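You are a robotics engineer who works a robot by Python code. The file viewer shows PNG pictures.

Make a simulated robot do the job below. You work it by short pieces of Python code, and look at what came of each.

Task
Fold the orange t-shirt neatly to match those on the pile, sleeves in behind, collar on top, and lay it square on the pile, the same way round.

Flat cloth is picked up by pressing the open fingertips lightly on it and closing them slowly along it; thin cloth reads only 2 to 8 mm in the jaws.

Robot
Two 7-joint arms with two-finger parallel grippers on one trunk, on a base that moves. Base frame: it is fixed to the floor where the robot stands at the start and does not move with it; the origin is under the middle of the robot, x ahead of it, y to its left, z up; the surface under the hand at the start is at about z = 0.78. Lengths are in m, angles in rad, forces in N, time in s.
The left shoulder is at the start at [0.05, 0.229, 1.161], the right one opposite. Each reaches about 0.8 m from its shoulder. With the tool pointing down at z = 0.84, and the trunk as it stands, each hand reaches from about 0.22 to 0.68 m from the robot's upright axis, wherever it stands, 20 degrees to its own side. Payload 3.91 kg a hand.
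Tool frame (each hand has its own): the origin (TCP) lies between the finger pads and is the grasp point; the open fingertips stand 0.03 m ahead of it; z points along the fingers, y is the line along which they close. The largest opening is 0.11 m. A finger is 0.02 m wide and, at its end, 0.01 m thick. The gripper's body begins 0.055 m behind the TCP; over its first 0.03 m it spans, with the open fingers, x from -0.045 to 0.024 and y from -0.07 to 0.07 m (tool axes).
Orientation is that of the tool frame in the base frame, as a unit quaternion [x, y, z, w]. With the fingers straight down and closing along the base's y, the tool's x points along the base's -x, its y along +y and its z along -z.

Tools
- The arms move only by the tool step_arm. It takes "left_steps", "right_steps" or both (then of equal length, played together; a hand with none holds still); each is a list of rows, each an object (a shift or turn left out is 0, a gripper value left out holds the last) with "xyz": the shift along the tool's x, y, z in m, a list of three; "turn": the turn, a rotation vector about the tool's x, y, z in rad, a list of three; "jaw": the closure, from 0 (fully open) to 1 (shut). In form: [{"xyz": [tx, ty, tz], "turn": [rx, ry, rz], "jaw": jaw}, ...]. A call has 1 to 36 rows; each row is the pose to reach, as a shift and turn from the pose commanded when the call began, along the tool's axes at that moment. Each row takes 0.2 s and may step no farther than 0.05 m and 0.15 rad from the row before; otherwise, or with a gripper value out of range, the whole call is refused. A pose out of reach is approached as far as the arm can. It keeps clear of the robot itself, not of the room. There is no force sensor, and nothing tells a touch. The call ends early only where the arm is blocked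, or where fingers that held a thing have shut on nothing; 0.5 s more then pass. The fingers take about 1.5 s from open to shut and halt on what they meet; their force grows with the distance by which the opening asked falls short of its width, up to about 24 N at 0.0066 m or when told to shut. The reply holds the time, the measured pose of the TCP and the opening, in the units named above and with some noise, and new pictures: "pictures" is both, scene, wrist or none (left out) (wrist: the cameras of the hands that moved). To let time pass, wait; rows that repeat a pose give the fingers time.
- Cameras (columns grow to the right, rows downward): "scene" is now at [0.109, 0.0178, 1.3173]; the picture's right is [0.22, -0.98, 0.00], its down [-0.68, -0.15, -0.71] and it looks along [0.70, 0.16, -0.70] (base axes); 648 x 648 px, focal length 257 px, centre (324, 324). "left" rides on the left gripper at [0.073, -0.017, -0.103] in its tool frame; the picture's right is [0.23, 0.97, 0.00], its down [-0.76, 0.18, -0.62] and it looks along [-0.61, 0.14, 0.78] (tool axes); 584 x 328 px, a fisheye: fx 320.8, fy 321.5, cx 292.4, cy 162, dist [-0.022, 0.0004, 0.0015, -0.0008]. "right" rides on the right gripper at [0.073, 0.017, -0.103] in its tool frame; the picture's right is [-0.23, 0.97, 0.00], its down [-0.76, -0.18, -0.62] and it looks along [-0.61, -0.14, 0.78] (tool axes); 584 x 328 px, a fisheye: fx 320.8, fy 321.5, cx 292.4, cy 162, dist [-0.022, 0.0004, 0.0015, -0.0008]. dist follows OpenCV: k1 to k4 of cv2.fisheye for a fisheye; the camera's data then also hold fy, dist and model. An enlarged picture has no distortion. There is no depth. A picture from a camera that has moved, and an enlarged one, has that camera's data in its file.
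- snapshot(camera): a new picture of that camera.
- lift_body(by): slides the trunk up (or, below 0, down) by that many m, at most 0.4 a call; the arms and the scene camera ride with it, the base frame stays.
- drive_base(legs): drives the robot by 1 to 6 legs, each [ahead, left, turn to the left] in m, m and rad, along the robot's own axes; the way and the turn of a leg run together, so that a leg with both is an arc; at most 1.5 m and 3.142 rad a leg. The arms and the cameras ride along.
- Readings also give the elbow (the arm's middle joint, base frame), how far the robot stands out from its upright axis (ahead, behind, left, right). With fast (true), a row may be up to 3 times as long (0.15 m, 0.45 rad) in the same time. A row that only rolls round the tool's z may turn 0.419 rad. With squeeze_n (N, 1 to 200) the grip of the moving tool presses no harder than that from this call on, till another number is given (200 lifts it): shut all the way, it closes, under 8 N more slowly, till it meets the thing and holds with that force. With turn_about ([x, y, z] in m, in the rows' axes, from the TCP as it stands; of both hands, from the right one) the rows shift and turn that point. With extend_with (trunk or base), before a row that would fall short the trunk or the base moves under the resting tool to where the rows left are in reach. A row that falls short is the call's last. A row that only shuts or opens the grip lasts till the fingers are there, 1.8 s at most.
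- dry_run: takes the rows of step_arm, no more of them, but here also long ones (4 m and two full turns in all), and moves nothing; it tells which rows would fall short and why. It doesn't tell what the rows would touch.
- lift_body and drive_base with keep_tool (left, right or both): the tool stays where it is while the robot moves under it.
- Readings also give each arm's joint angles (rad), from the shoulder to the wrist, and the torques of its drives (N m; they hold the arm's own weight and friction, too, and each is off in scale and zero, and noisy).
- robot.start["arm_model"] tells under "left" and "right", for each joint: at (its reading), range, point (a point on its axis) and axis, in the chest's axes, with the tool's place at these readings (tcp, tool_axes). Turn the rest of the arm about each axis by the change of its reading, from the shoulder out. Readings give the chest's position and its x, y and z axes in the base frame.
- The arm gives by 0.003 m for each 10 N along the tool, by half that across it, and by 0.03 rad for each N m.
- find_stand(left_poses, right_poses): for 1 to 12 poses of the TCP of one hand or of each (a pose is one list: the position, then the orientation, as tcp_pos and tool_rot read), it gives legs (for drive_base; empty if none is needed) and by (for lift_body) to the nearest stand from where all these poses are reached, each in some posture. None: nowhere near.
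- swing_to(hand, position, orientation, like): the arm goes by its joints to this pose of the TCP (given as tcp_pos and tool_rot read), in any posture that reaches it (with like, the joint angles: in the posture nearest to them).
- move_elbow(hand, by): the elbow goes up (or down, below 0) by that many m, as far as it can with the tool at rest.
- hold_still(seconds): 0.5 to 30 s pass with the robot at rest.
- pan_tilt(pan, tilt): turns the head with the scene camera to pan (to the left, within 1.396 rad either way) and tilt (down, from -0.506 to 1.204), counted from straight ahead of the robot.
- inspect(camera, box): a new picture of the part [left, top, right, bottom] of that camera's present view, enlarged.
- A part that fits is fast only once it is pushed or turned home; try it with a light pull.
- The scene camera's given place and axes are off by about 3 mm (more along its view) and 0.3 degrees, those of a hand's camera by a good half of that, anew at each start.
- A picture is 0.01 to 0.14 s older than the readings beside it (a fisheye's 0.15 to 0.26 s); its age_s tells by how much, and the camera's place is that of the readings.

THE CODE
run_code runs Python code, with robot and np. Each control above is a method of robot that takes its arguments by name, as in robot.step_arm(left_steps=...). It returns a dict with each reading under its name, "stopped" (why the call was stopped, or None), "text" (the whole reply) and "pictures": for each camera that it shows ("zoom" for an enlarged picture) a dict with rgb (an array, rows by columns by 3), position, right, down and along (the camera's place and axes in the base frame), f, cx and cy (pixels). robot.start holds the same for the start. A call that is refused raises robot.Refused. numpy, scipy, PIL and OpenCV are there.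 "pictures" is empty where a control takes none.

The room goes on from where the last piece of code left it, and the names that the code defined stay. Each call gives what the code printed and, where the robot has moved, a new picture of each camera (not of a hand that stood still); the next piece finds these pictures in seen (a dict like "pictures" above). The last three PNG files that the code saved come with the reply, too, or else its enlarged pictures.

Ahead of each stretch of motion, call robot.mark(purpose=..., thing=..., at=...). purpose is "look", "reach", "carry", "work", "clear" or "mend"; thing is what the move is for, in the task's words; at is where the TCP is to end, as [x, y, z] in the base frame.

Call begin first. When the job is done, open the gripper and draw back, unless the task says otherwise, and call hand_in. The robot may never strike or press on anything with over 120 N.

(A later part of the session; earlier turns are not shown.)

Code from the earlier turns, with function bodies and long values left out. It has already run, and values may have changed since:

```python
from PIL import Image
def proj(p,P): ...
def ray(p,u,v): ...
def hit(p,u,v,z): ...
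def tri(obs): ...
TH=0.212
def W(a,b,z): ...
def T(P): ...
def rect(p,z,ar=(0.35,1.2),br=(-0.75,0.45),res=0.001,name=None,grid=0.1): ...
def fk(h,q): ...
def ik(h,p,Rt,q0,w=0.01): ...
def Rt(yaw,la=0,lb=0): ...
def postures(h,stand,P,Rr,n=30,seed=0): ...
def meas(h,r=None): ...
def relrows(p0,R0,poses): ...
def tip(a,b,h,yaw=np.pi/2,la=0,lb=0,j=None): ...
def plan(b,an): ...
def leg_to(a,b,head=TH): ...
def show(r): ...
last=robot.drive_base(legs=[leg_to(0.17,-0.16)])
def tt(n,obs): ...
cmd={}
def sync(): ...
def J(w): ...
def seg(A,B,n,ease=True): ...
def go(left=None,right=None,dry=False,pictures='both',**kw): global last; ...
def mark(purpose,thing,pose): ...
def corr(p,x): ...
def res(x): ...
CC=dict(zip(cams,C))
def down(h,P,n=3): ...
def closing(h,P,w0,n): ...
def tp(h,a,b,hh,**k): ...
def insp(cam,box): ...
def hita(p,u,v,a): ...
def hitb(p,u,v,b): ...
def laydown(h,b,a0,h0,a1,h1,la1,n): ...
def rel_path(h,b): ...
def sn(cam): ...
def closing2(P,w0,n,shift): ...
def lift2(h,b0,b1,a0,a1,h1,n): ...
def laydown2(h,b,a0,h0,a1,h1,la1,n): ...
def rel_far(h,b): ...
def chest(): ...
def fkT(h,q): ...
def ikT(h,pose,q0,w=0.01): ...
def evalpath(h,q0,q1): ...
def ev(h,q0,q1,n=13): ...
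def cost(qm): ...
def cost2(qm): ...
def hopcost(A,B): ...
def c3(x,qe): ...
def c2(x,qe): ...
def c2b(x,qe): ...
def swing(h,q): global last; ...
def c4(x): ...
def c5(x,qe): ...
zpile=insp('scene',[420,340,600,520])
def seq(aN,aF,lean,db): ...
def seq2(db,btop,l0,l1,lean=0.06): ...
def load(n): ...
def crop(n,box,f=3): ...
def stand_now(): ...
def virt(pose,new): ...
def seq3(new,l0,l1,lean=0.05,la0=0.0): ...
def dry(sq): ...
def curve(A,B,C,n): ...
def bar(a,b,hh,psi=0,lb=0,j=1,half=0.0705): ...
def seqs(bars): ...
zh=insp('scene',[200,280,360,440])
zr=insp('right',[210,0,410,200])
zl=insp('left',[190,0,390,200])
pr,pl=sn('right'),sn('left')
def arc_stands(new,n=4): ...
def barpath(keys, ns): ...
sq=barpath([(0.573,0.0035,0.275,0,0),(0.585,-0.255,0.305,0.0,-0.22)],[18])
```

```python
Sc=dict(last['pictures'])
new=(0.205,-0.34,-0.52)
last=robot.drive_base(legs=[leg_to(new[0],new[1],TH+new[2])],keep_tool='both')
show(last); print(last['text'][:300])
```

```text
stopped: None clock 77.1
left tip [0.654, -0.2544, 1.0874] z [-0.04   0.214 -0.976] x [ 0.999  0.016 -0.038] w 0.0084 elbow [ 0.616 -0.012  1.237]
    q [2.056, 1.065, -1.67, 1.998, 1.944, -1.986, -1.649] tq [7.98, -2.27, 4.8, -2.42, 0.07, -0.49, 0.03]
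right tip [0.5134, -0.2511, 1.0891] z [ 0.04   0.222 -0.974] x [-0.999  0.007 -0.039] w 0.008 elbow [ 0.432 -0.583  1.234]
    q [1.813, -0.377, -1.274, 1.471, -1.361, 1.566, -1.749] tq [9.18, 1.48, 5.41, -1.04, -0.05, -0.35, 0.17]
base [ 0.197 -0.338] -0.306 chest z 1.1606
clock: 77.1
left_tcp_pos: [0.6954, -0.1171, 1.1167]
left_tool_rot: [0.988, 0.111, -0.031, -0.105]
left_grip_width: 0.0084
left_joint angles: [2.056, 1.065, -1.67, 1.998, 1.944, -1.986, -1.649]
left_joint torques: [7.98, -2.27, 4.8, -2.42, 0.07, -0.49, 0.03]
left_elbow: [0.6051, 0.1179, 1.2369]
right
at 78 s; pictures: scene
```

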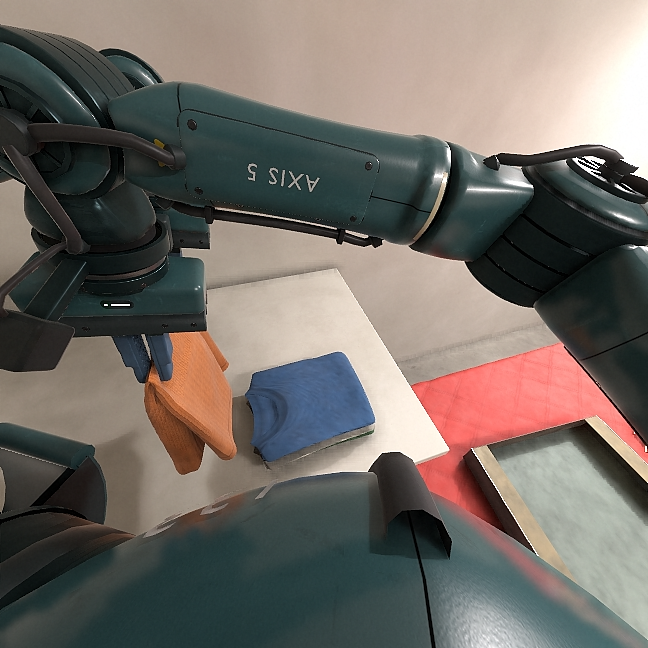

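```python
for h in('left','right'):
    p,Q=meas(h); cmd[h]=(p,Q,1.0)
zq=insp('scene',[130,290,390,550])
pr=corr(robot.snapshot(camera='right')['pictures']['right'],CC['right']); pl=corr(robot.snapshot(camera='left')['pictures']['left'],CC['left'])
i0=rect(zq,0.831,ar=(0.44,0.73),br=(-0.6,-0.22),res=0.0006,grid=0.05)
i1=rect(pr,0.831,ar=(0.44,0.73),br=(-0.6,-0.22),res=0.0006,grid=0.05)
i2=rect(pl,0.831,ar=(0.44,0.73),br=(-0.6,-0.22),res=0.0006,grid=0.05)
i3=rect(zpile,0.831,ar=(0.44,0.73),br=(-0.6,-0.22),res=0.0006,grid=0.05)
Image.fromarray(np.vstack([np.hstack([i0,i3]),np.hstack([i1,i2])])).save('a.png')
Image.fromarray(zq['rgb']).save('b.png')
Image.fromarray(np.vstack([pr['rgb'],pl['rgb']])).save('c.png')
```

```text
at 78 s; pictures: a.png, b.png, c.png
```

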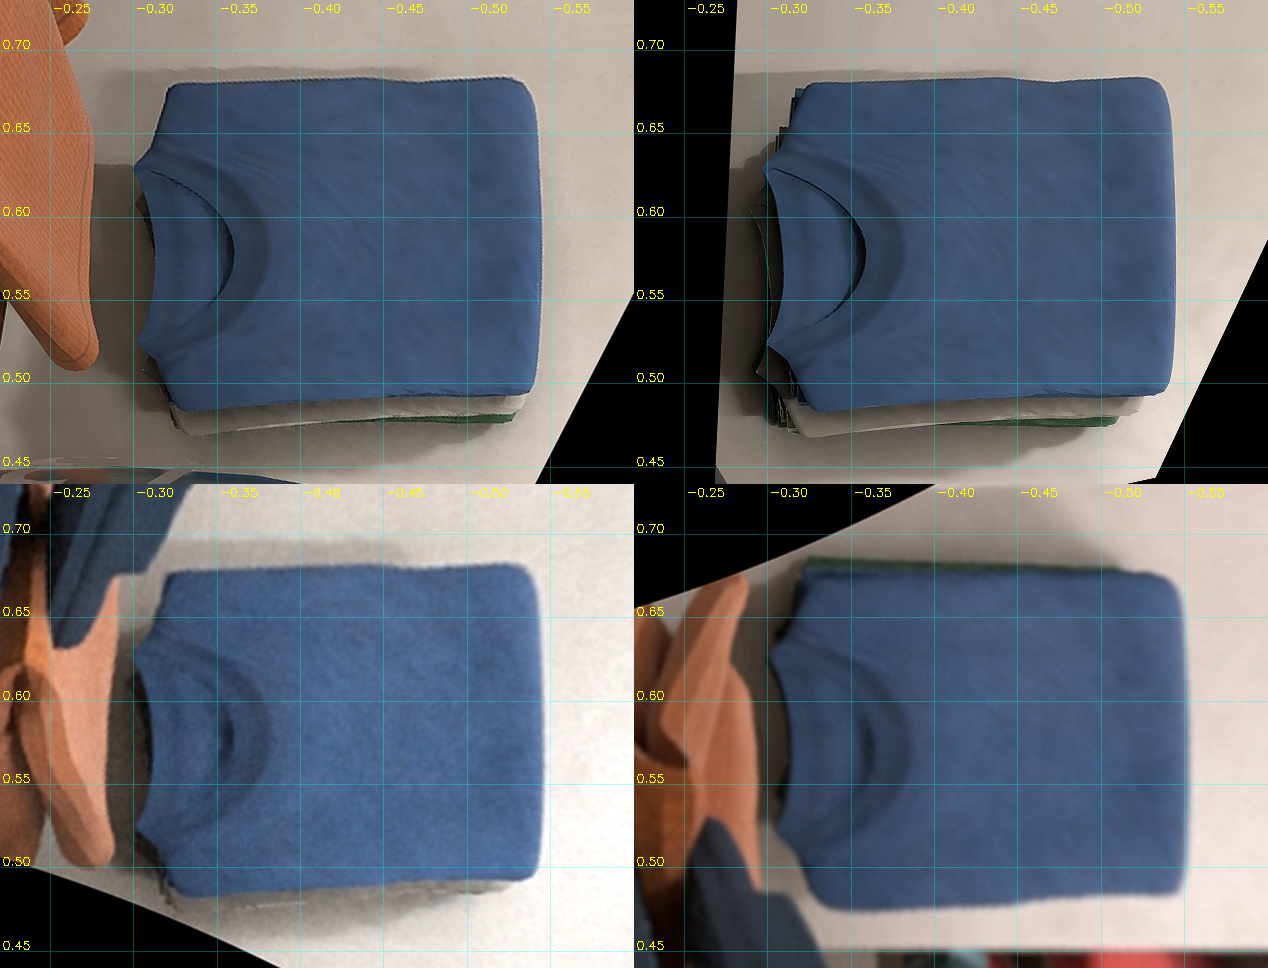

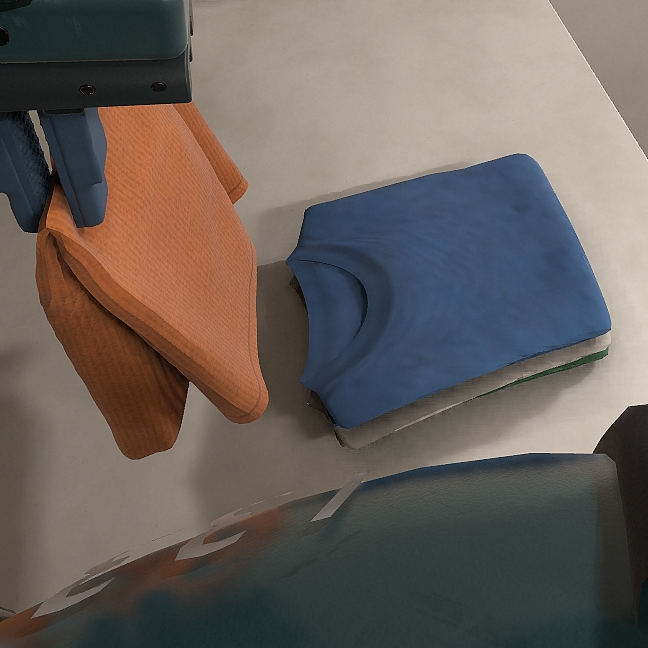

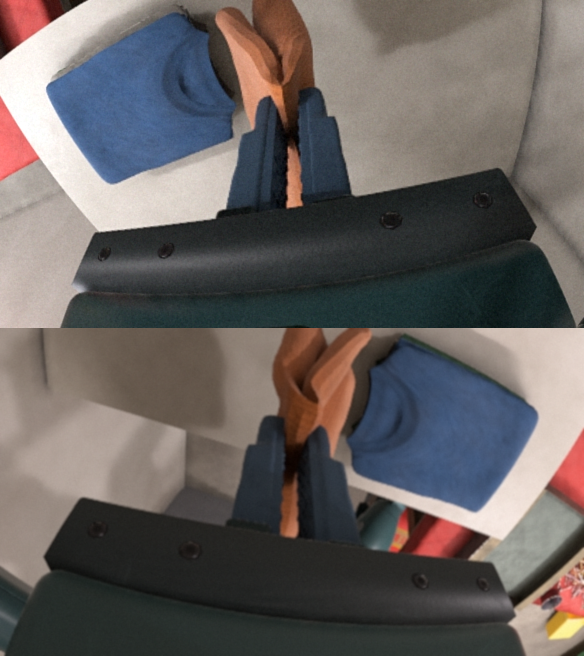

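```python
tt('hemN',[(zq,256,420),(pr,229,9)])
tt('hemF',[(zq,247,187),(pl,370,1)])
for n,(u,v) in dict(hemN=(256,420),hemF=(247,187),shN=(140,459)).items(): print(n,[T(hit(zq,u,v,zz)) for zz in(0.86,0.875,0.89)])
from scipy.interpolate import PchipInterpolator
HP=0.831-0.7835   # pile top above the table, in the h measure
K=np.array([ # s, a, b, H above pile, psi, lb
 [0,0.5837,-0.2528,0.305-HP,0.0,-0.22],
 [3,0.583,-0.272,0.225,0.005,-0.25],
 [5,0.583,-0.298,0.205,0.01,-0.29],
 [8,0.584,-0.340,0.185,0.015,-0.36],
 [11,0.585,-0.385,0.152,0.02,-0.43],
 [17,0.587,-0.470,0.068,0.02,-0.58],
 [20,0.588,-0.503,0.034,0.02,-0.65],
 [23,0.588,-0.520,0.020,0.02,-0.68]])
f=PchipInterpolator(K[:,0],K[:,1:])
rowsK=[f(i) for i in range(1,24)]
bars=[bar(k[0],k[1],k[2]+HP,k[3],k[4]) for k in rowsK]; sq=seqs(bars)
go(sq['left'],sq['right'],dry=True)
```

```text
hemN [0.5033, -0.2698, 0.8376] [[-2.1, 3.1], [-0.9, 1.6]]
hemF [0.6821, -0.282, 0.8746] [[0.8, -0.4], [-0.7, -0.0]]
hemN [array([ 0.496, -0.276,  0.86 ]), array([ 0.49 , -0.28 ,  0.875]), array([ 0.483, -0.283,  0.89 ])]
hemF [array([ 0.694, -0.278,  0.86 ]), array([ 0.682, -0.281,  0.875]), array([ 0.669, -0.285,  0.89 ])]
shN [array([ 0.493, -0.204,  0.86 ]), array([ 0.487, -0.21 ,  0.875]), array([ 0.481, -0.216,  0.89 ])]
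DRY: every row is in reach
at 78 s; pictures: scene
```

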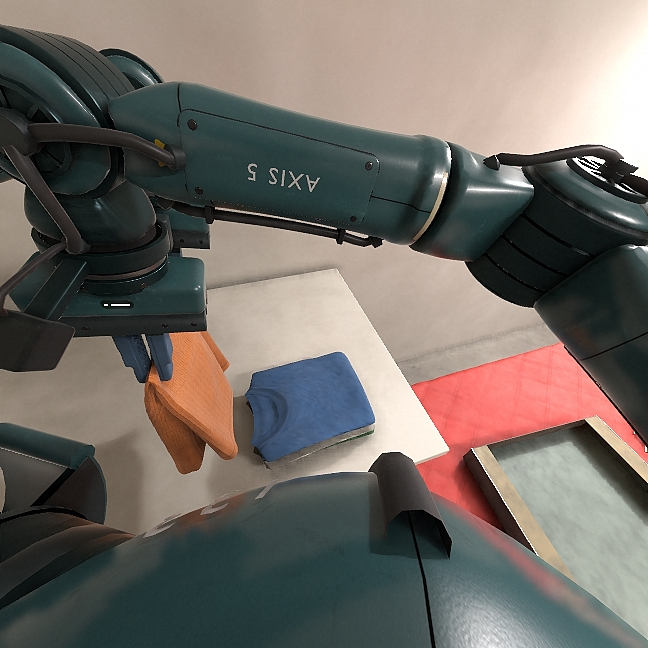

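```python
mark('carry','folded orange t-shirt, lay it square on the pile',bars[-1]['right'])
go(sq['left'][:11],sq['right'][:11])
zq2=insp('scene',[150,290,410,550])
```

```text
stopped: None clock 80.5
left tip [0.6558, -0.3857, 0.9813] z [-0.041  0.416 -0.908] x [ 0.999  0.031 -0.031] w 0.0084 elbow [ 0.657 -0.182  1.239]
    q [1.88, 0.504, -1.916, 1.672, 1.887, -1.787, -1.506] tq [11.04, 0.3, 5.18, -1.99, -0.13, -0.5, 0.12]
right tip [0.5135, -0.3838, 0.9843] z [ 0.034  0.411 -0.911] x [-0.999  0.001 -0.037] w 0.008 elbow [ 0.382 -0.744  1.133]
    q [1.471, 0.168, -1.401, 1.904, -1.496, 1.337, -1.944] tq [11.48, -1.6, 5.73, 0.01, 0.22, -0.33, 0.17]
base [ 0.197 -0.337] -0.306 chest z 1.1603
at 81 s; pictures: scene, right, left, 203_zoom.png
```

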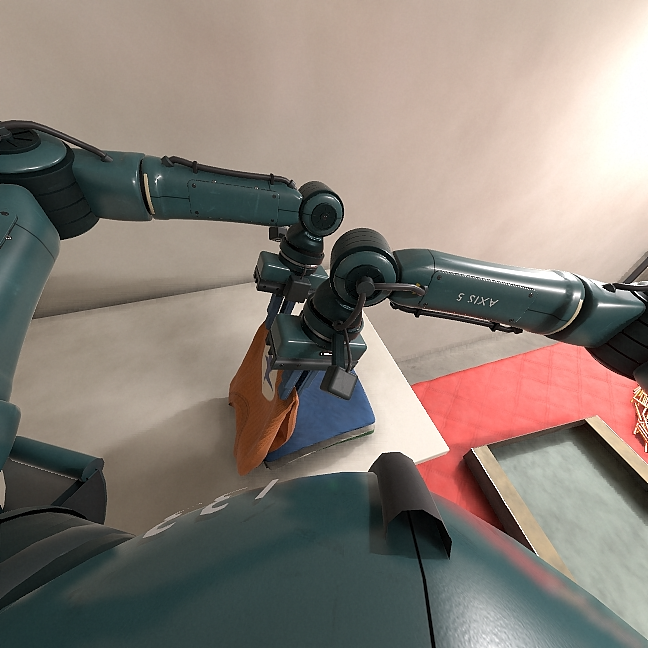

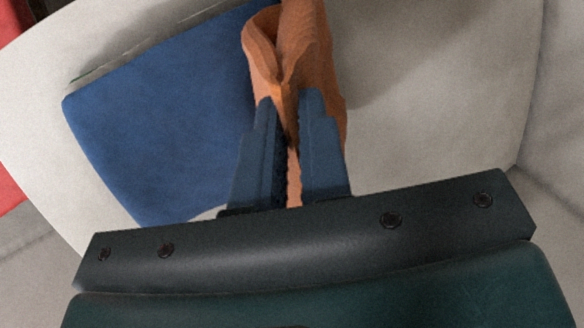

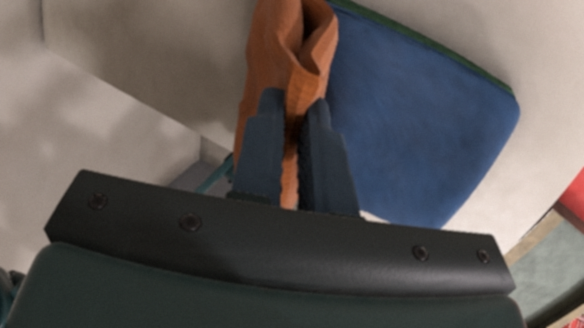

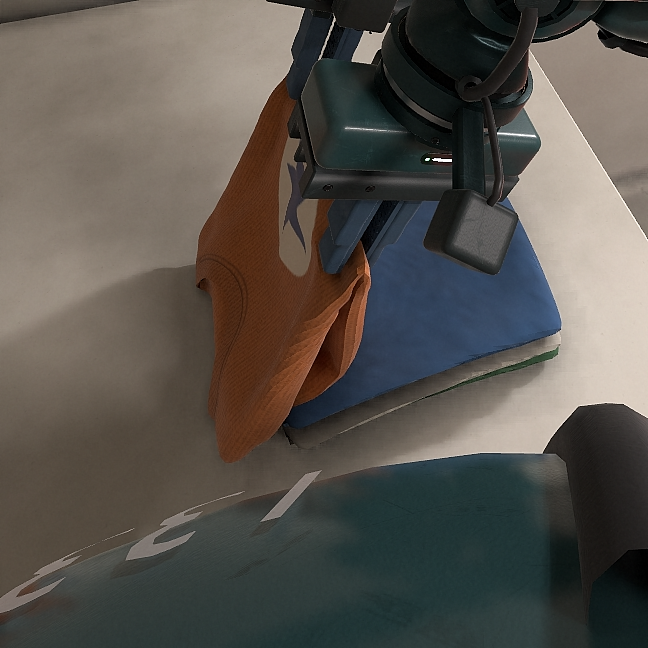

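```python
go(sq['left'][11:],sq['right'][11:])
zq2=insp('scene',[210,300,410,500])
rect(zq2,0.85,ar=(0.44,0.73),br=(-0.6,-0.22),res=0.0005,grid=0.05,name='a.png');Image.fromarray(zq2['rgb']).save('b.png')
```

```text
stopped: None clock 84.0
left tip [0.6582, -0.5203, 0.8502] z [-0.048  0.627 -0.777] x [ 0.999  0.039 -0.03 ] w 0.0088 elbow [ 0.563 -0.392  1.112]
    q [1.435, -0.255, -2.054, 0.51, 1.751, -1.906, -1.854] tq [12.4, -0.49, 1.3, -2.45, -0.16, -0.23, 0.08]
right tip [0.5172, -0.5183, 0.853] z [ 0.03   0.628 -0.778] x [-0.999  0.003 -0.036] w 0.008 elbow [ 0.258 -0.82   1.04 ]
    q [1.089, 0.602, -1.403, 1.782, -1.412, 1.14, -2.651] tq [10.43, 0.74, 4.64, 1.43, 0.07, -0.04, 0.14]
base [ 0.197 -0.337] -0.306 chest z 1.1611
at 84 s; pictures: scene, right, left, a.png, b.png
```

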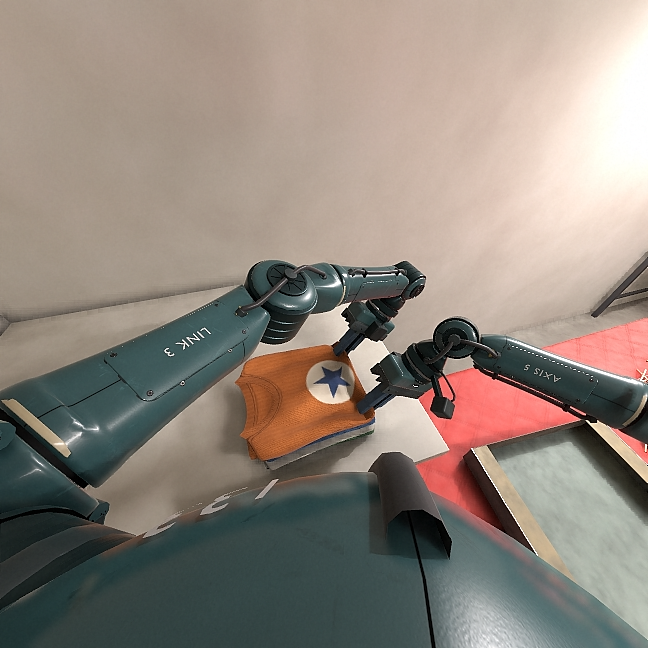

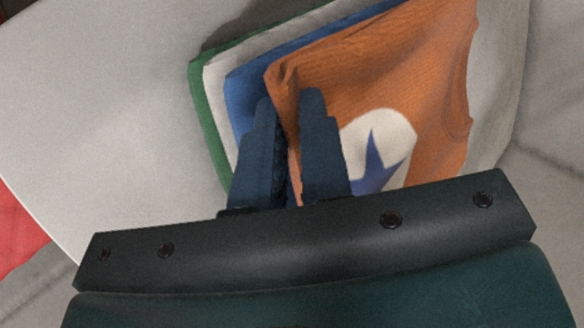

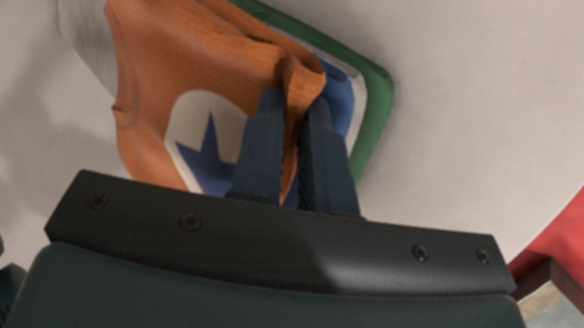

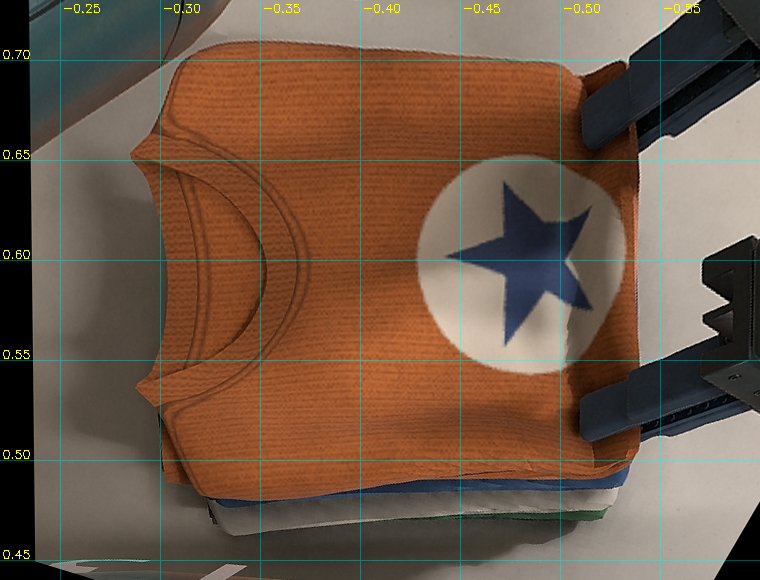

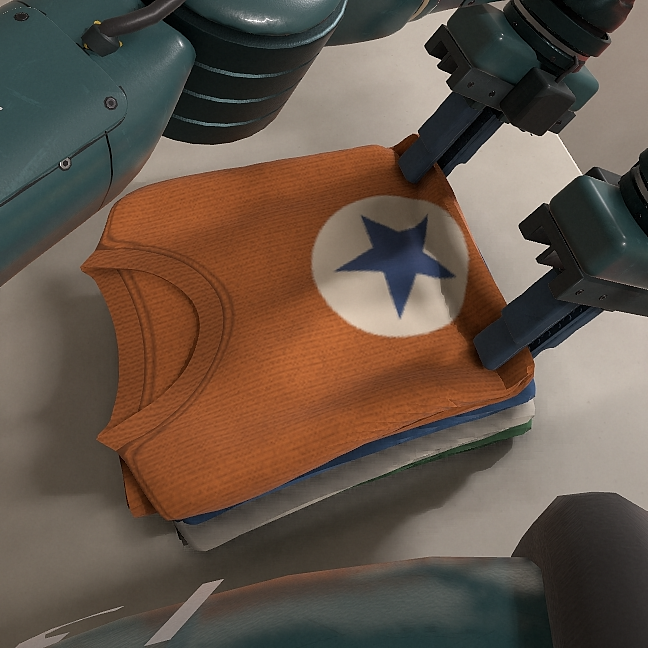

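```python
zr=insp('right',[330,0,530,200]); zl=insp('left',[70,0,270,200]); zr2=insp('right',[170,0,370,200]); zl2=insp('left',[220,0,420,200])
def sv(ps,n): Image.fromarray(np.hstack([p['rgb'] for p in ps])).save(n)
sv([zr,zl],'a.png'); sv([zr2,zl2],'b.png')
```

```text
at 84 s; pictures: a.png, b.png
```

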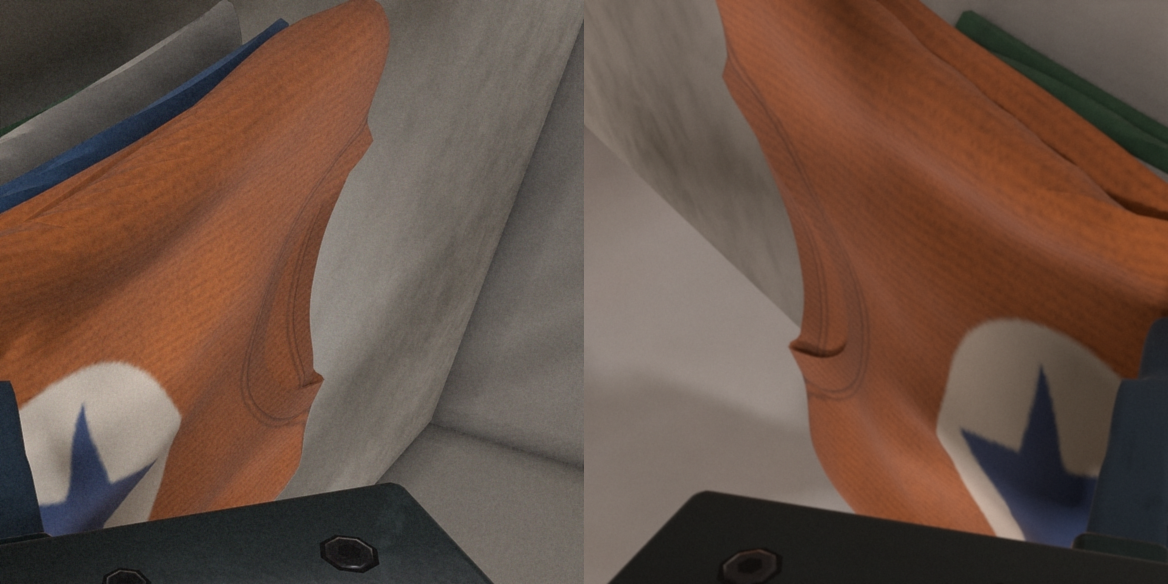

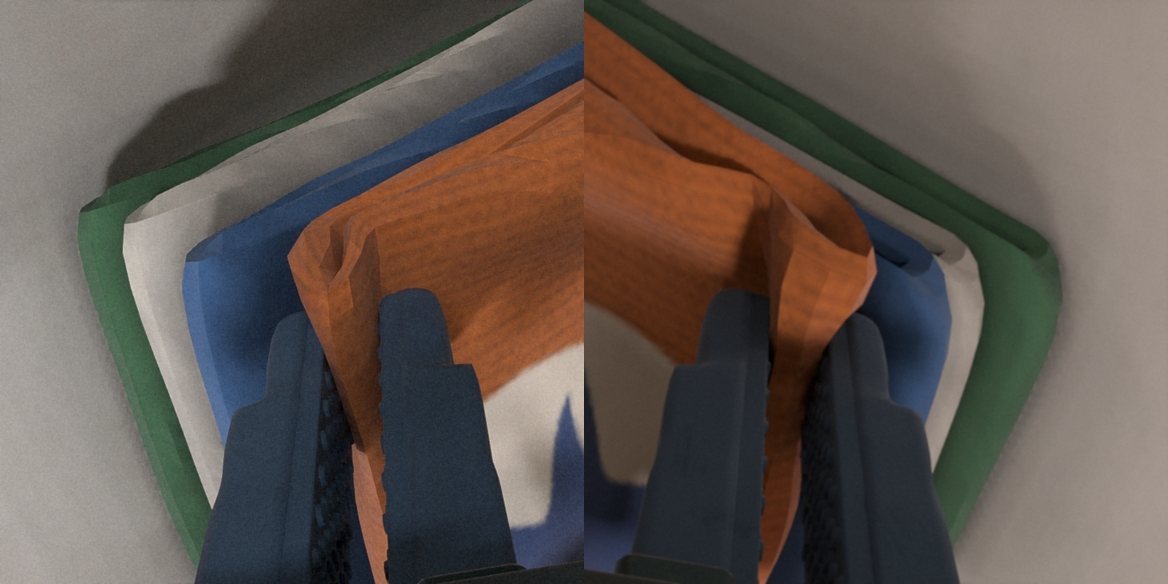

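```python
tt('neckN',[(zq2,97,438),(zr,372,140),(zl,789-584,347)])
tt('neckF',[(zq2,80,268),(zr,323,379),(zl,723-584,74)])
tt('starTop',[(zq2,335,271),(zr,155,460),(zl,960-584,428)])
tt('starN',[(zq2,400,319),(zr,83,402)])
tt('starF',[(zq2,361,215),(zl,1042-584,363)])
tt('ridgeN',[(zq2,535,372),(zr2,289,257)])
tt('ridgeF',[(zq2,415,134),(zl2,877-584,262)])
tt('blueNR',[(zq2,536,392),(zr2,186,260)])
print('blue FR',T(hit(zl2,938-584,262,0.829)),'blue NR',T(hit(zr2,186,260,0.829)))
for zz in(0.85,0.86,0.87): print(zz,'far sh',T(hit(zq2,130,193,zz)),'far mid',T(hit(zq2,260,162,zz)),'near sh',T(hit(zq2,175,519,zz)),'near mid',T(hit(zq2,350,455,zz)))
print('hem corner',T(hit(zq2,135,515,0.835)))
print('left cam far edge',[T(hit(zl2,u-584,v,0.842)) for u,v in((590,15),(700,100),(830,185))])
```

```text
neckN [0.5325, -0.2913, 0.854] [[4.8, 2.4], [3.4, -2.2], [-3.3, -5.7]]
neckF [0.6465, -0.2877, 0.8554] [[2.9, 1.7], [2.4, -1.6], [-3.3, -6.5]]
starTop [0.5912, -0.4422, 0.8647] [[2.5, 1.1], [3.3, -0.2], [-0.1, -4.2]]
starN [0.5525, -0.4708, 0.8575] [[0.0, 0.3], [0.1, 0.6]]
starF [0.6315, -0.4708, 0.8597] [[1.8, 0.9], [-3.2, -3.9]]
ridgeN [0.4926, -0.5328, 0.8618] [[1.5, 5.6], [8.4, 19.8]]
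ridgeF [0.6868, -0.5318, 0.8608] [[6.1, 1.9], [-18.0, -25.6]]
blueNR [0.4947, -0.5379, 0.8344] [[0.4, 1.3], [2.1, 4.1]]
blue FR [ 0.675 -0.532  0.829] blue NR [ 0.496 -0.536  0.829]
0.85 far sh [ 0.705 -0.322  0.85 ] far mid [ 0.706 -0.415  0.85 ] near sh [ 0.482 -0.324  0.85 ] near mid [ 0.487 -0.42   0.85 ]
0.86 far sh [ 0.697 -0.323  0.86 ] far mid [ 0.698 -0.414  0.86 ] near sh [ 0.478 -0.325  0.86 ] near mid [ 0.483 -0.419  0.86 ]
0.87 far sh [ 0.688 -0.324  0.87 ] far mid [ 0.689 -0.413  0.87 ] near sh [ 0.474 -0.326  0.87 ] near mid [ 0.479 -0.418  0.87 ]
hem corner [ 0.496 -0.302  0.835]
left cam far edge [array([ 0.69 , -0.448,  0.842]), array([ 0.685, -0.48 ,  0.842]), array([ 0.683, -0.513,  0.842])]
at 84 s; pictures: none, as the robot has not moved
```

```python
def B_(a,b,H,lb,w=None): return bar(a,b,H+HP,0.02,lb,1 if w is None else J(w))
pull=[B_(0.587,-0.524,0.019,-0.66),B_(0.585,-0.529,0.018,-0.64)]
rel=[B_(0.585,-0.5295,0.020,-0.635,0.018),B_(0.585,-0.531,0.023,-0.625,0.030),B_(0.585,-0.539,0.026,-0.59,0.034),B_(0.585,-0.550,0.031,-0.54,0.036),B_(0.585,-0.561,0.040,-0.47,0.038),B_(0.585,-0.569,0.055,-0.40,0.040),B_(0.583,-0.571,0.080,-0.32,0.044),B_(0.578,-0.568,0.11,-0.24,0.05)]
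sq=seqs(pull+rel); go(sq['left'],sq['right'],dry=True)
sq=seqs(pull)
mark('carry','folded orange t-shirt, lay it square on the pile',pull[-1]['right'])
go(sq['left'],sq['right'])
zq3=insp('scene',[210,300,410,500])
```

```text
DRY: every row is in reach
stopped: None clock 84.9
left tip [0.6549, -0.529, 0.8488] z [-0.047  0.598 -0.8  ] x [ 0.999  0.04  -0.028] w 0.0088 elbow [ 0.564 -0.393  1.113]
    q [1.44, -0.255, -2.035, 0.524, 1.751, -1.878, -1.834] tq [12.31, -0.29, 2.07, -1.83, 0.22, -0.07, 0.09]
right tip [0.5147, -0.527, 0.8519] z [ 0.03   0.601 -0.799] x [-0.999  0.006 -0.033] w 0.0084 elbow [ 0.257 -0.822  1.044]
    q [1.101, 0.618, -1.41, 1.794, -1.429, 1.152, -2.637] tq [9.87, 1.22, 3.89, 1.06, -0.13, 0.23, 0.08]
base [ 0.197 -0.337] -0.306 chest z 1.161
at 85 s; pictures: scene, right, left, 216_zoom.png
```

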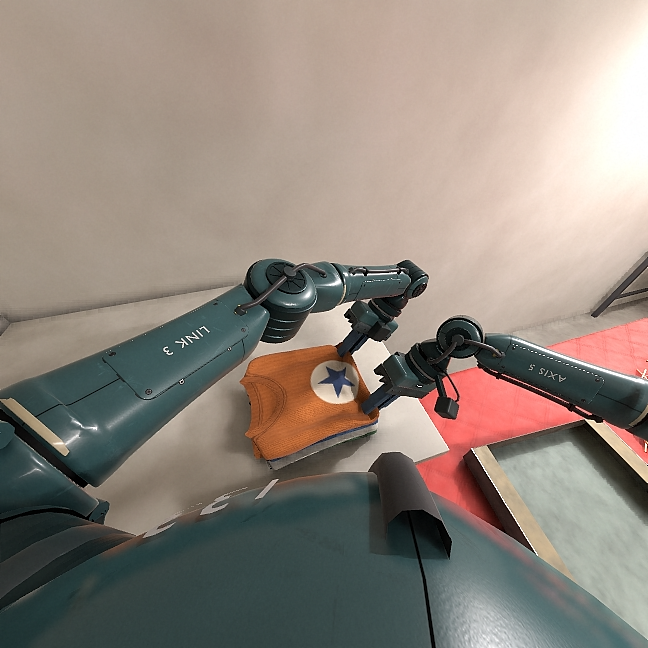

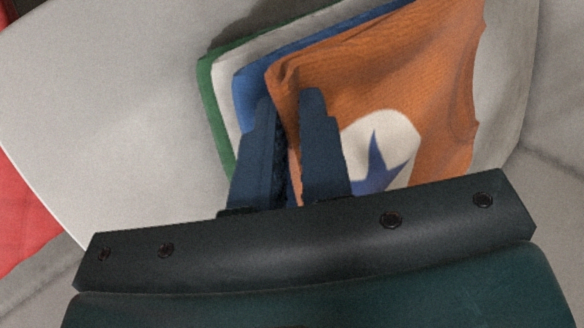

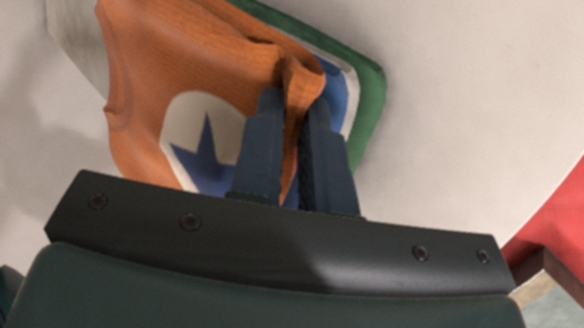

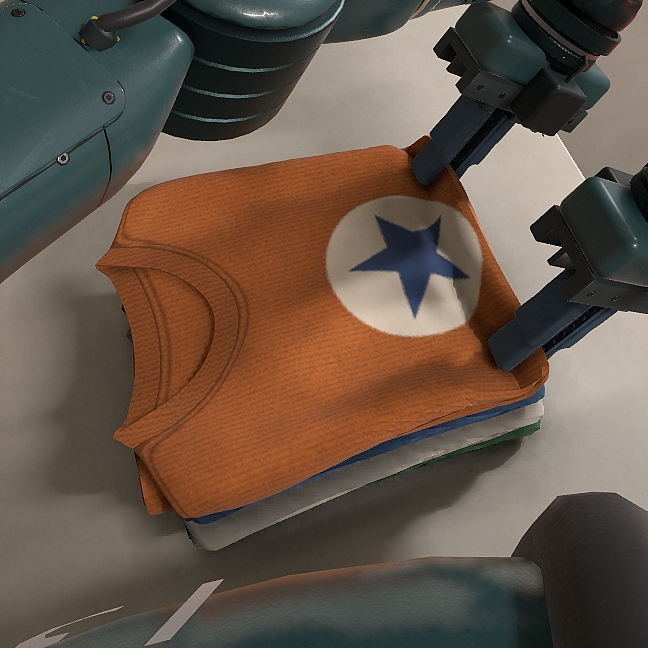

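```python
sq=seqs(rel)
mark('clear','folded orange t-shirt on the pile',rel[-1]['right'])
go(sq['left'],sq['right'])
zq4=insp('scene',[210,300,410,500])
rect(zq4,0.855,ar=(0.44,0.73),br=(-0.6,-0.22),res=0.0005,grid=0.05,name='a.png');Image.fromarray(zq4['rgb']).save('b.png')
```

```text
stopped: None clock 87.6
left tip [0.6479, -0.5697, 0.9394] z [-0.047  0.238 -0.97 ] x [ 0.999  0.029 -0.042] w 0.05 elbow [ 0.619 -0.327  1.201]
    q [1.723, 0.023, -1.874, 1.058, 1.885, -1.632, -1.618] tq [12.86, 1.35, 3.87, -2.45, -0.05, -0.42, 0.09]
right tip [0.5073, -0.5674, 0.9421] z [ 0.04   0.239 -0.97 ] x [-0.999 -0.007 -0.043] w 0.05 elbow [ 0.285 -0.831  1.128]
    q [1.44, 0.588, -1.436, 1.965, -1.52, 1.463, -2.304] tq [11.02, -0.6, 5.44, 0.14, 0.15, -0.23, 0.11]
base [ 0.197 -0.337] -0.306 chest z 1.1603
at 88 s; pictures: scene, right, left, a.png, b.png
```

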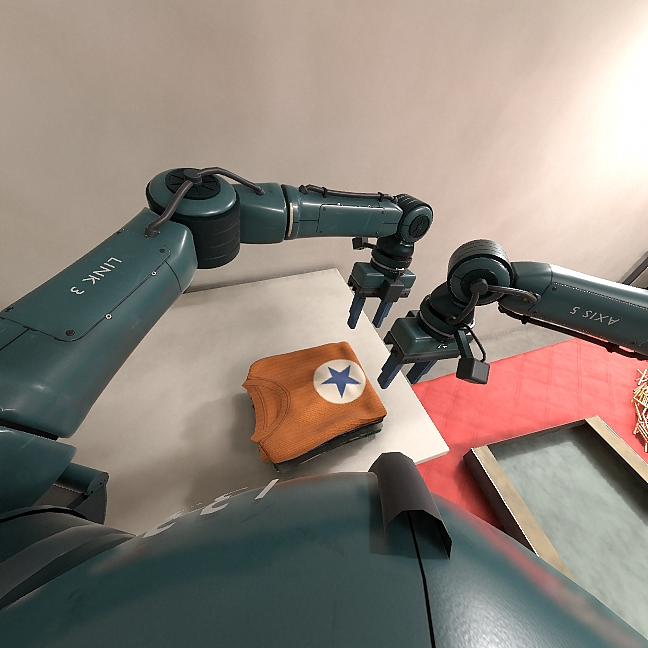

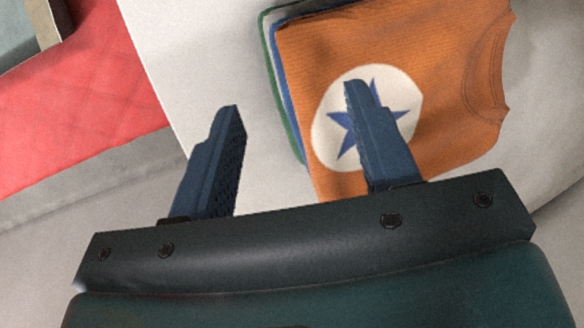

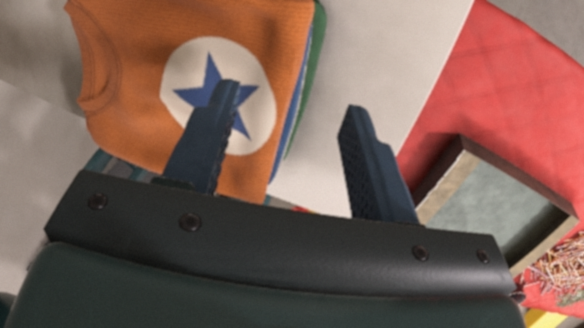

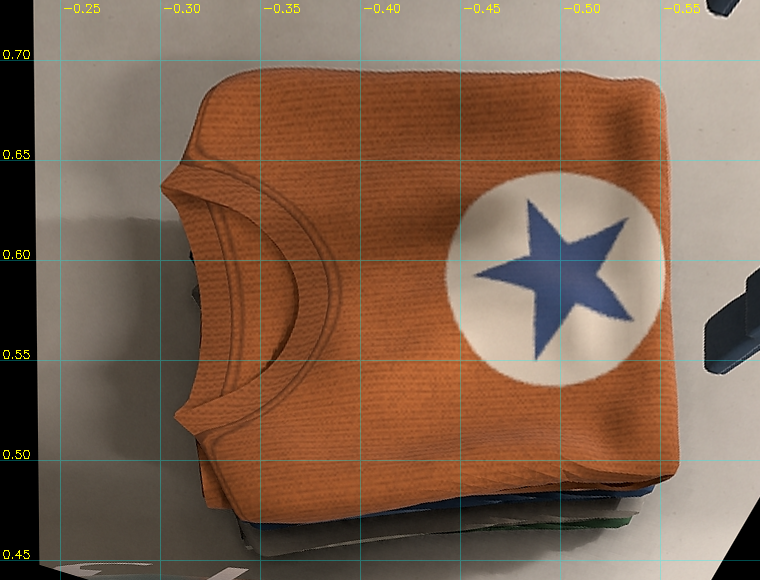

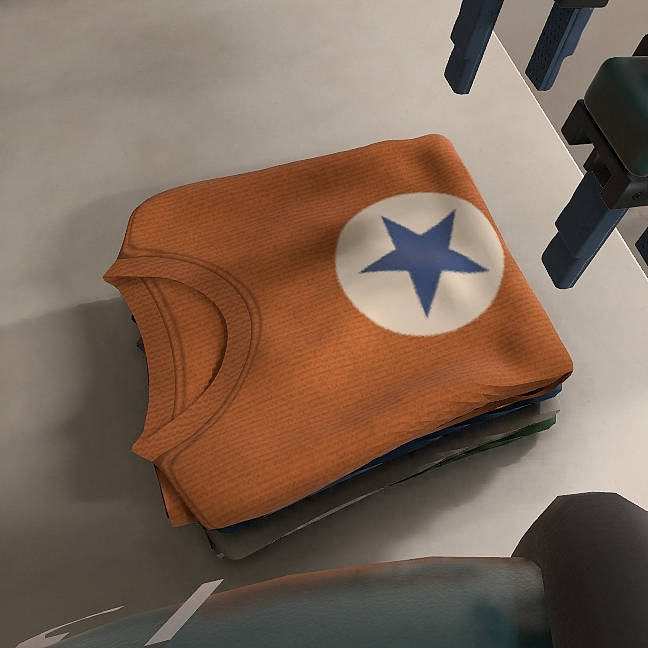

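```python
zr=insp('right',[240,0,530,220]); zl=insp('left',[50,0,340,220])
Image.fromarray(zr['rgb']).save('a.png');Image.fromarray(zl['rgb']).save('b.png')
pr,pl=sn('right'),sn('left')
i1=rect(pr,0.857,ar=(0.44,0.73),br=(-0.6,-0.26),res=0.0006,grid=0.05)
i2=rect(pl,0.857,ar=(0.44,0.73),br=(-0.6,-0.26),res=0.0006,grid=0.05)
Image.fromarray(np.hstack([i1,i2])).save('c.png')
print('green NR before/after',T(hit(zq,608,350,0.79)),T(hit(zq4,555,423,0.79)))
print('grey NL before/after',T(hit(zq,352,447,0.812)),T(hit(zq4,232,558,0.812)))
print('blue NR before/after',T(hit(zq,611,327,0.831)),T(hit(zq4,562,388,0.831)))
```

```text
green NR before/after [ 0.495 -0.541  0.79 ] [ 0.49  -0.556  0.79 ]
grey NL before/after [ 0.477 -0.33   0.812] [ 0.467 -0.347  0.812]
blue NR before/after [ 0.496 -0.538  0.831] [ 0.494 -0.555  0.831]
at 88 s; pictures: a.png, b.png, c.png
```

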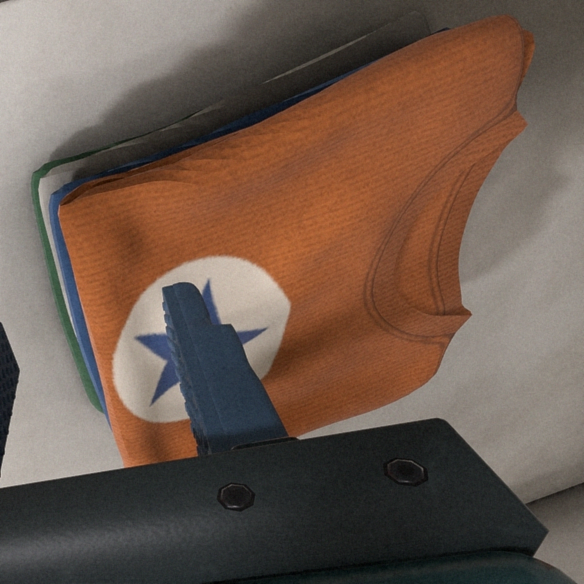

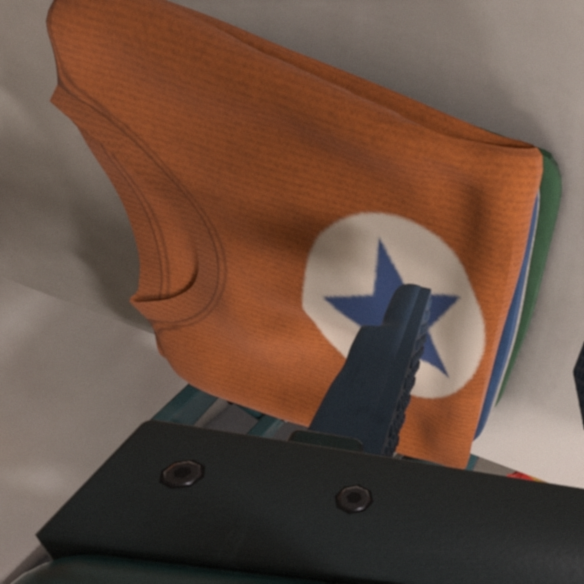

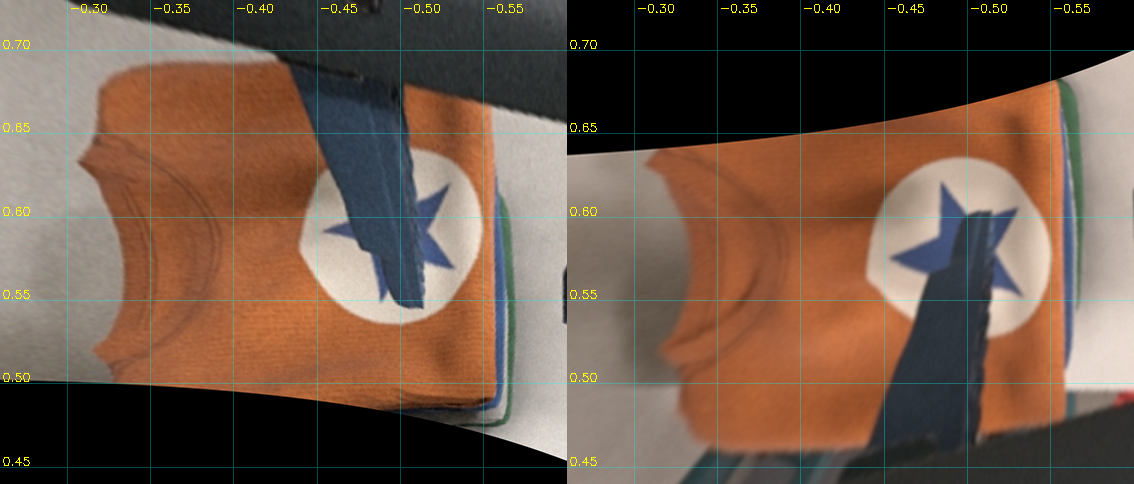

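```python
tt('neckN',[(zq4,131,452),(zr,526,124),(zl,130,301)])
tt('neckF',[(zq4,103,277),(zr,471,315),(zl,50,100)])
tt('starTop',[(zq4,359,272),(zr,269,327),(zl,324,297)])
tt('starN',[(zq4,427,318),(zr,210,277)])
tt('starF',[(zq4,381,215),(zl,379,237)])
tt('starBN',[(zq4,488,271),(zr,133,337),(zl,447,377)])
tt('starBF',[(zq4,455,209),(zr,150,407),(zl,460,297)])
tt('foldN',[(zq4,573,372),(zr,58,206)])
tt('foldF',[(zq4,442,136),(zl,540,152)])
tt('blueNR',[(zq4,562,388),(zr,51,195)])
tt('hemN',[(zq4,170,526),(zr,535,40)])
tt('shN',[(zq4,207,528),(zr,505,15)])
tt('collar front',[(zq4,226,325),(zr,401,270),(zl,194,250)])
print('green FR',T(hit(zl,552,155,0.79)),'green NR',T(hit(zr,33,172,0.79)))
```

```text
neckN [0.5197, -0.3102, 0.8545] [[6.9, 0.3], [4.5, -4.6], [-4.9, -4.5]]
neckF [0.6336, -0.3036, 0.8568] [[5.3, 1.4], [3.0, -2.3], [-6.9, -6.8]]
starTop [0.5839, -0.4575, 0.8671] [[4.7, 0.8], [0.4, -0.7], [-4.6, -3.7]]
starN [0.5483, -0.4869, 0.8572] [[-0.1, -0.2], [-0.0, -0.2]]
starF [0.625, -0.4844, 0.8616] [[3.7, 1.0], [-4.3, -3.7]]
starBN [0.5617, -0.5344, 0.868] [[4.4, -0.8], [1.6, -1.4], [-2.2, -2.9]]
starBF [0.6122, -0.532, 0.8676] [[3.9, -0.4], [0.4, -1.0], [-3.5, -3.4]]
foldN [0.4917, -0.5561, 0.8568] [[-0.5, -0.9], [-0.6, -1.2]]
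foldF [0.6831, -0.5501, 0.8571] [[3.7, 0.5], [-4.7, -5.0]]
blueNR [0.4938, -0.5549, 0.8318] [[0.0, 0.0], [0.0, 0.0]]
hemN [0.4819, -0.3212, 0.8512] [[-1.7, -6.3], [-0.4, -7.6]]
shN [0.472, -0.3397, 0.8506] [[0.1, 0.6], [0.0, 0.8]]
collar front [0.5781, -0.372, 0.8592] [[4.6, -1.1], [-0.2, -3.8], [-6.2, -3.9]]
green FR [ 0.669 -0.55   0.79 ] green NR [ 0.491 -0.557  0.79 ]
at 88 s; pictures: none, as the robot has not moved
```

```python
E=bar(0.55,-0.585,0.25,0.02,-0.1,0.0,half=0.085)
mark('clear','folded orange t-shirt on the pile',E['right'])
go(seg(cmd['left'],E['left'],6),seg(cmd['right'],E['right'],6))
zq5=insp('scene',[230,320,400,490])
```

```text
stopped: None clock 89.2
left tip [0.6341, -0.5866, 1.0317] z [-0.04   0.102 -0.994] x [ 0.999  0.023 -0.038] w 0.11 elbow [ 0.619 -0.309  1.248]
    q [1.866, 0.075, -1.752, 1.138, 1.944, -1.658, -1.571] tq [12.75, 2.96, 4.34, -2.47, 0.05, -0.14, 0.11]
right tip [0.4638, -0.584, 1.0355] z [ 0.043  0.104 -0.994] x [-0.999 -0.011 -0.044] w 0.1096 elbow [ 0.275 -0.838  1.185]
    q [1.644, 0.632, -1.325, 2.094, -1.347, 1.679, -2.175] tq [10.57, -1.38, 4.87, -1.36, 0.08, -0.11, 0.15]
base [ 0.197 -0.337] -0.306 chest z 1.1613
at 89 s; pictures: scene, right, left, 226_zoom.png
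```

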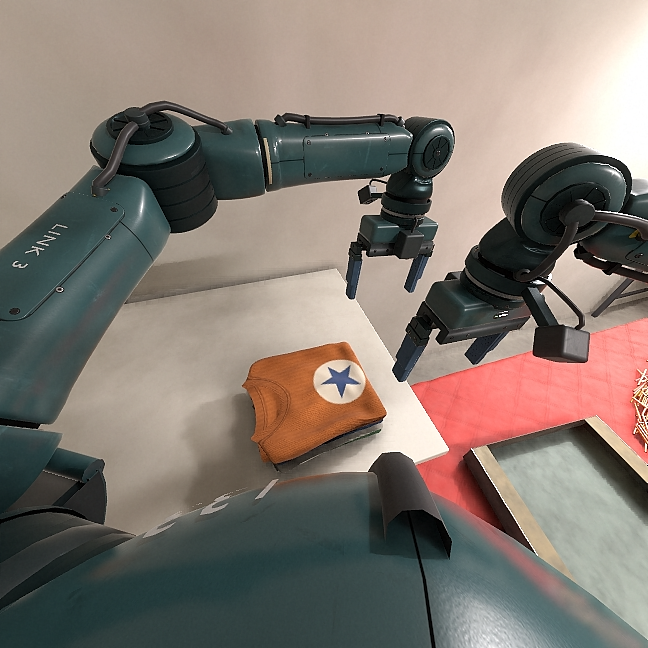

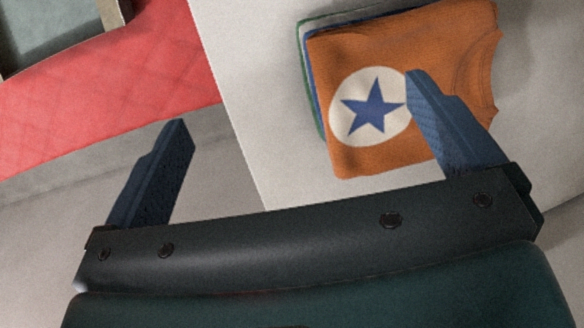

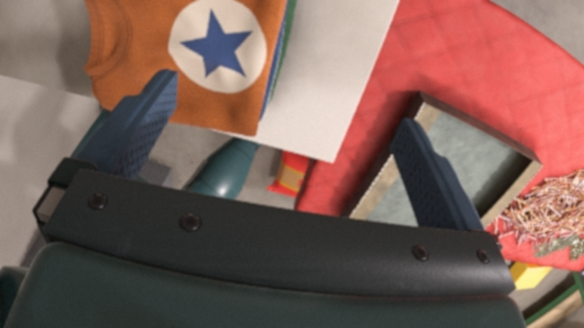

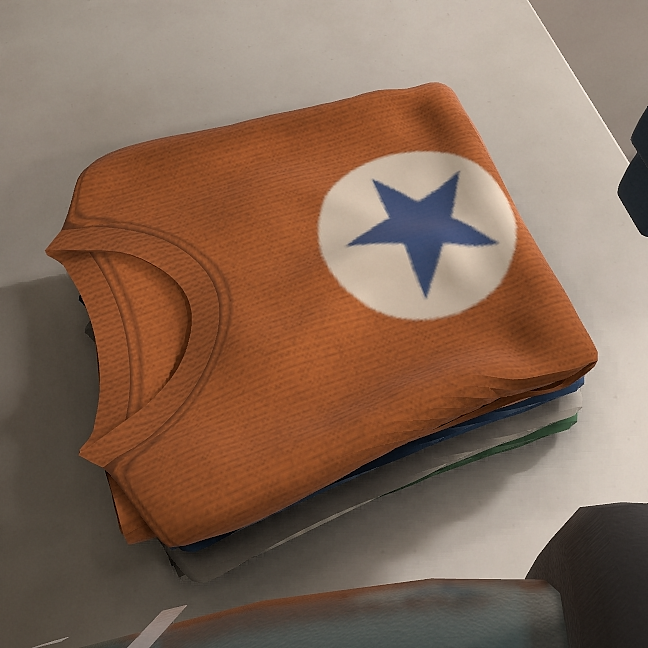

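Request:
hand_in()

```text
Handed in.
```

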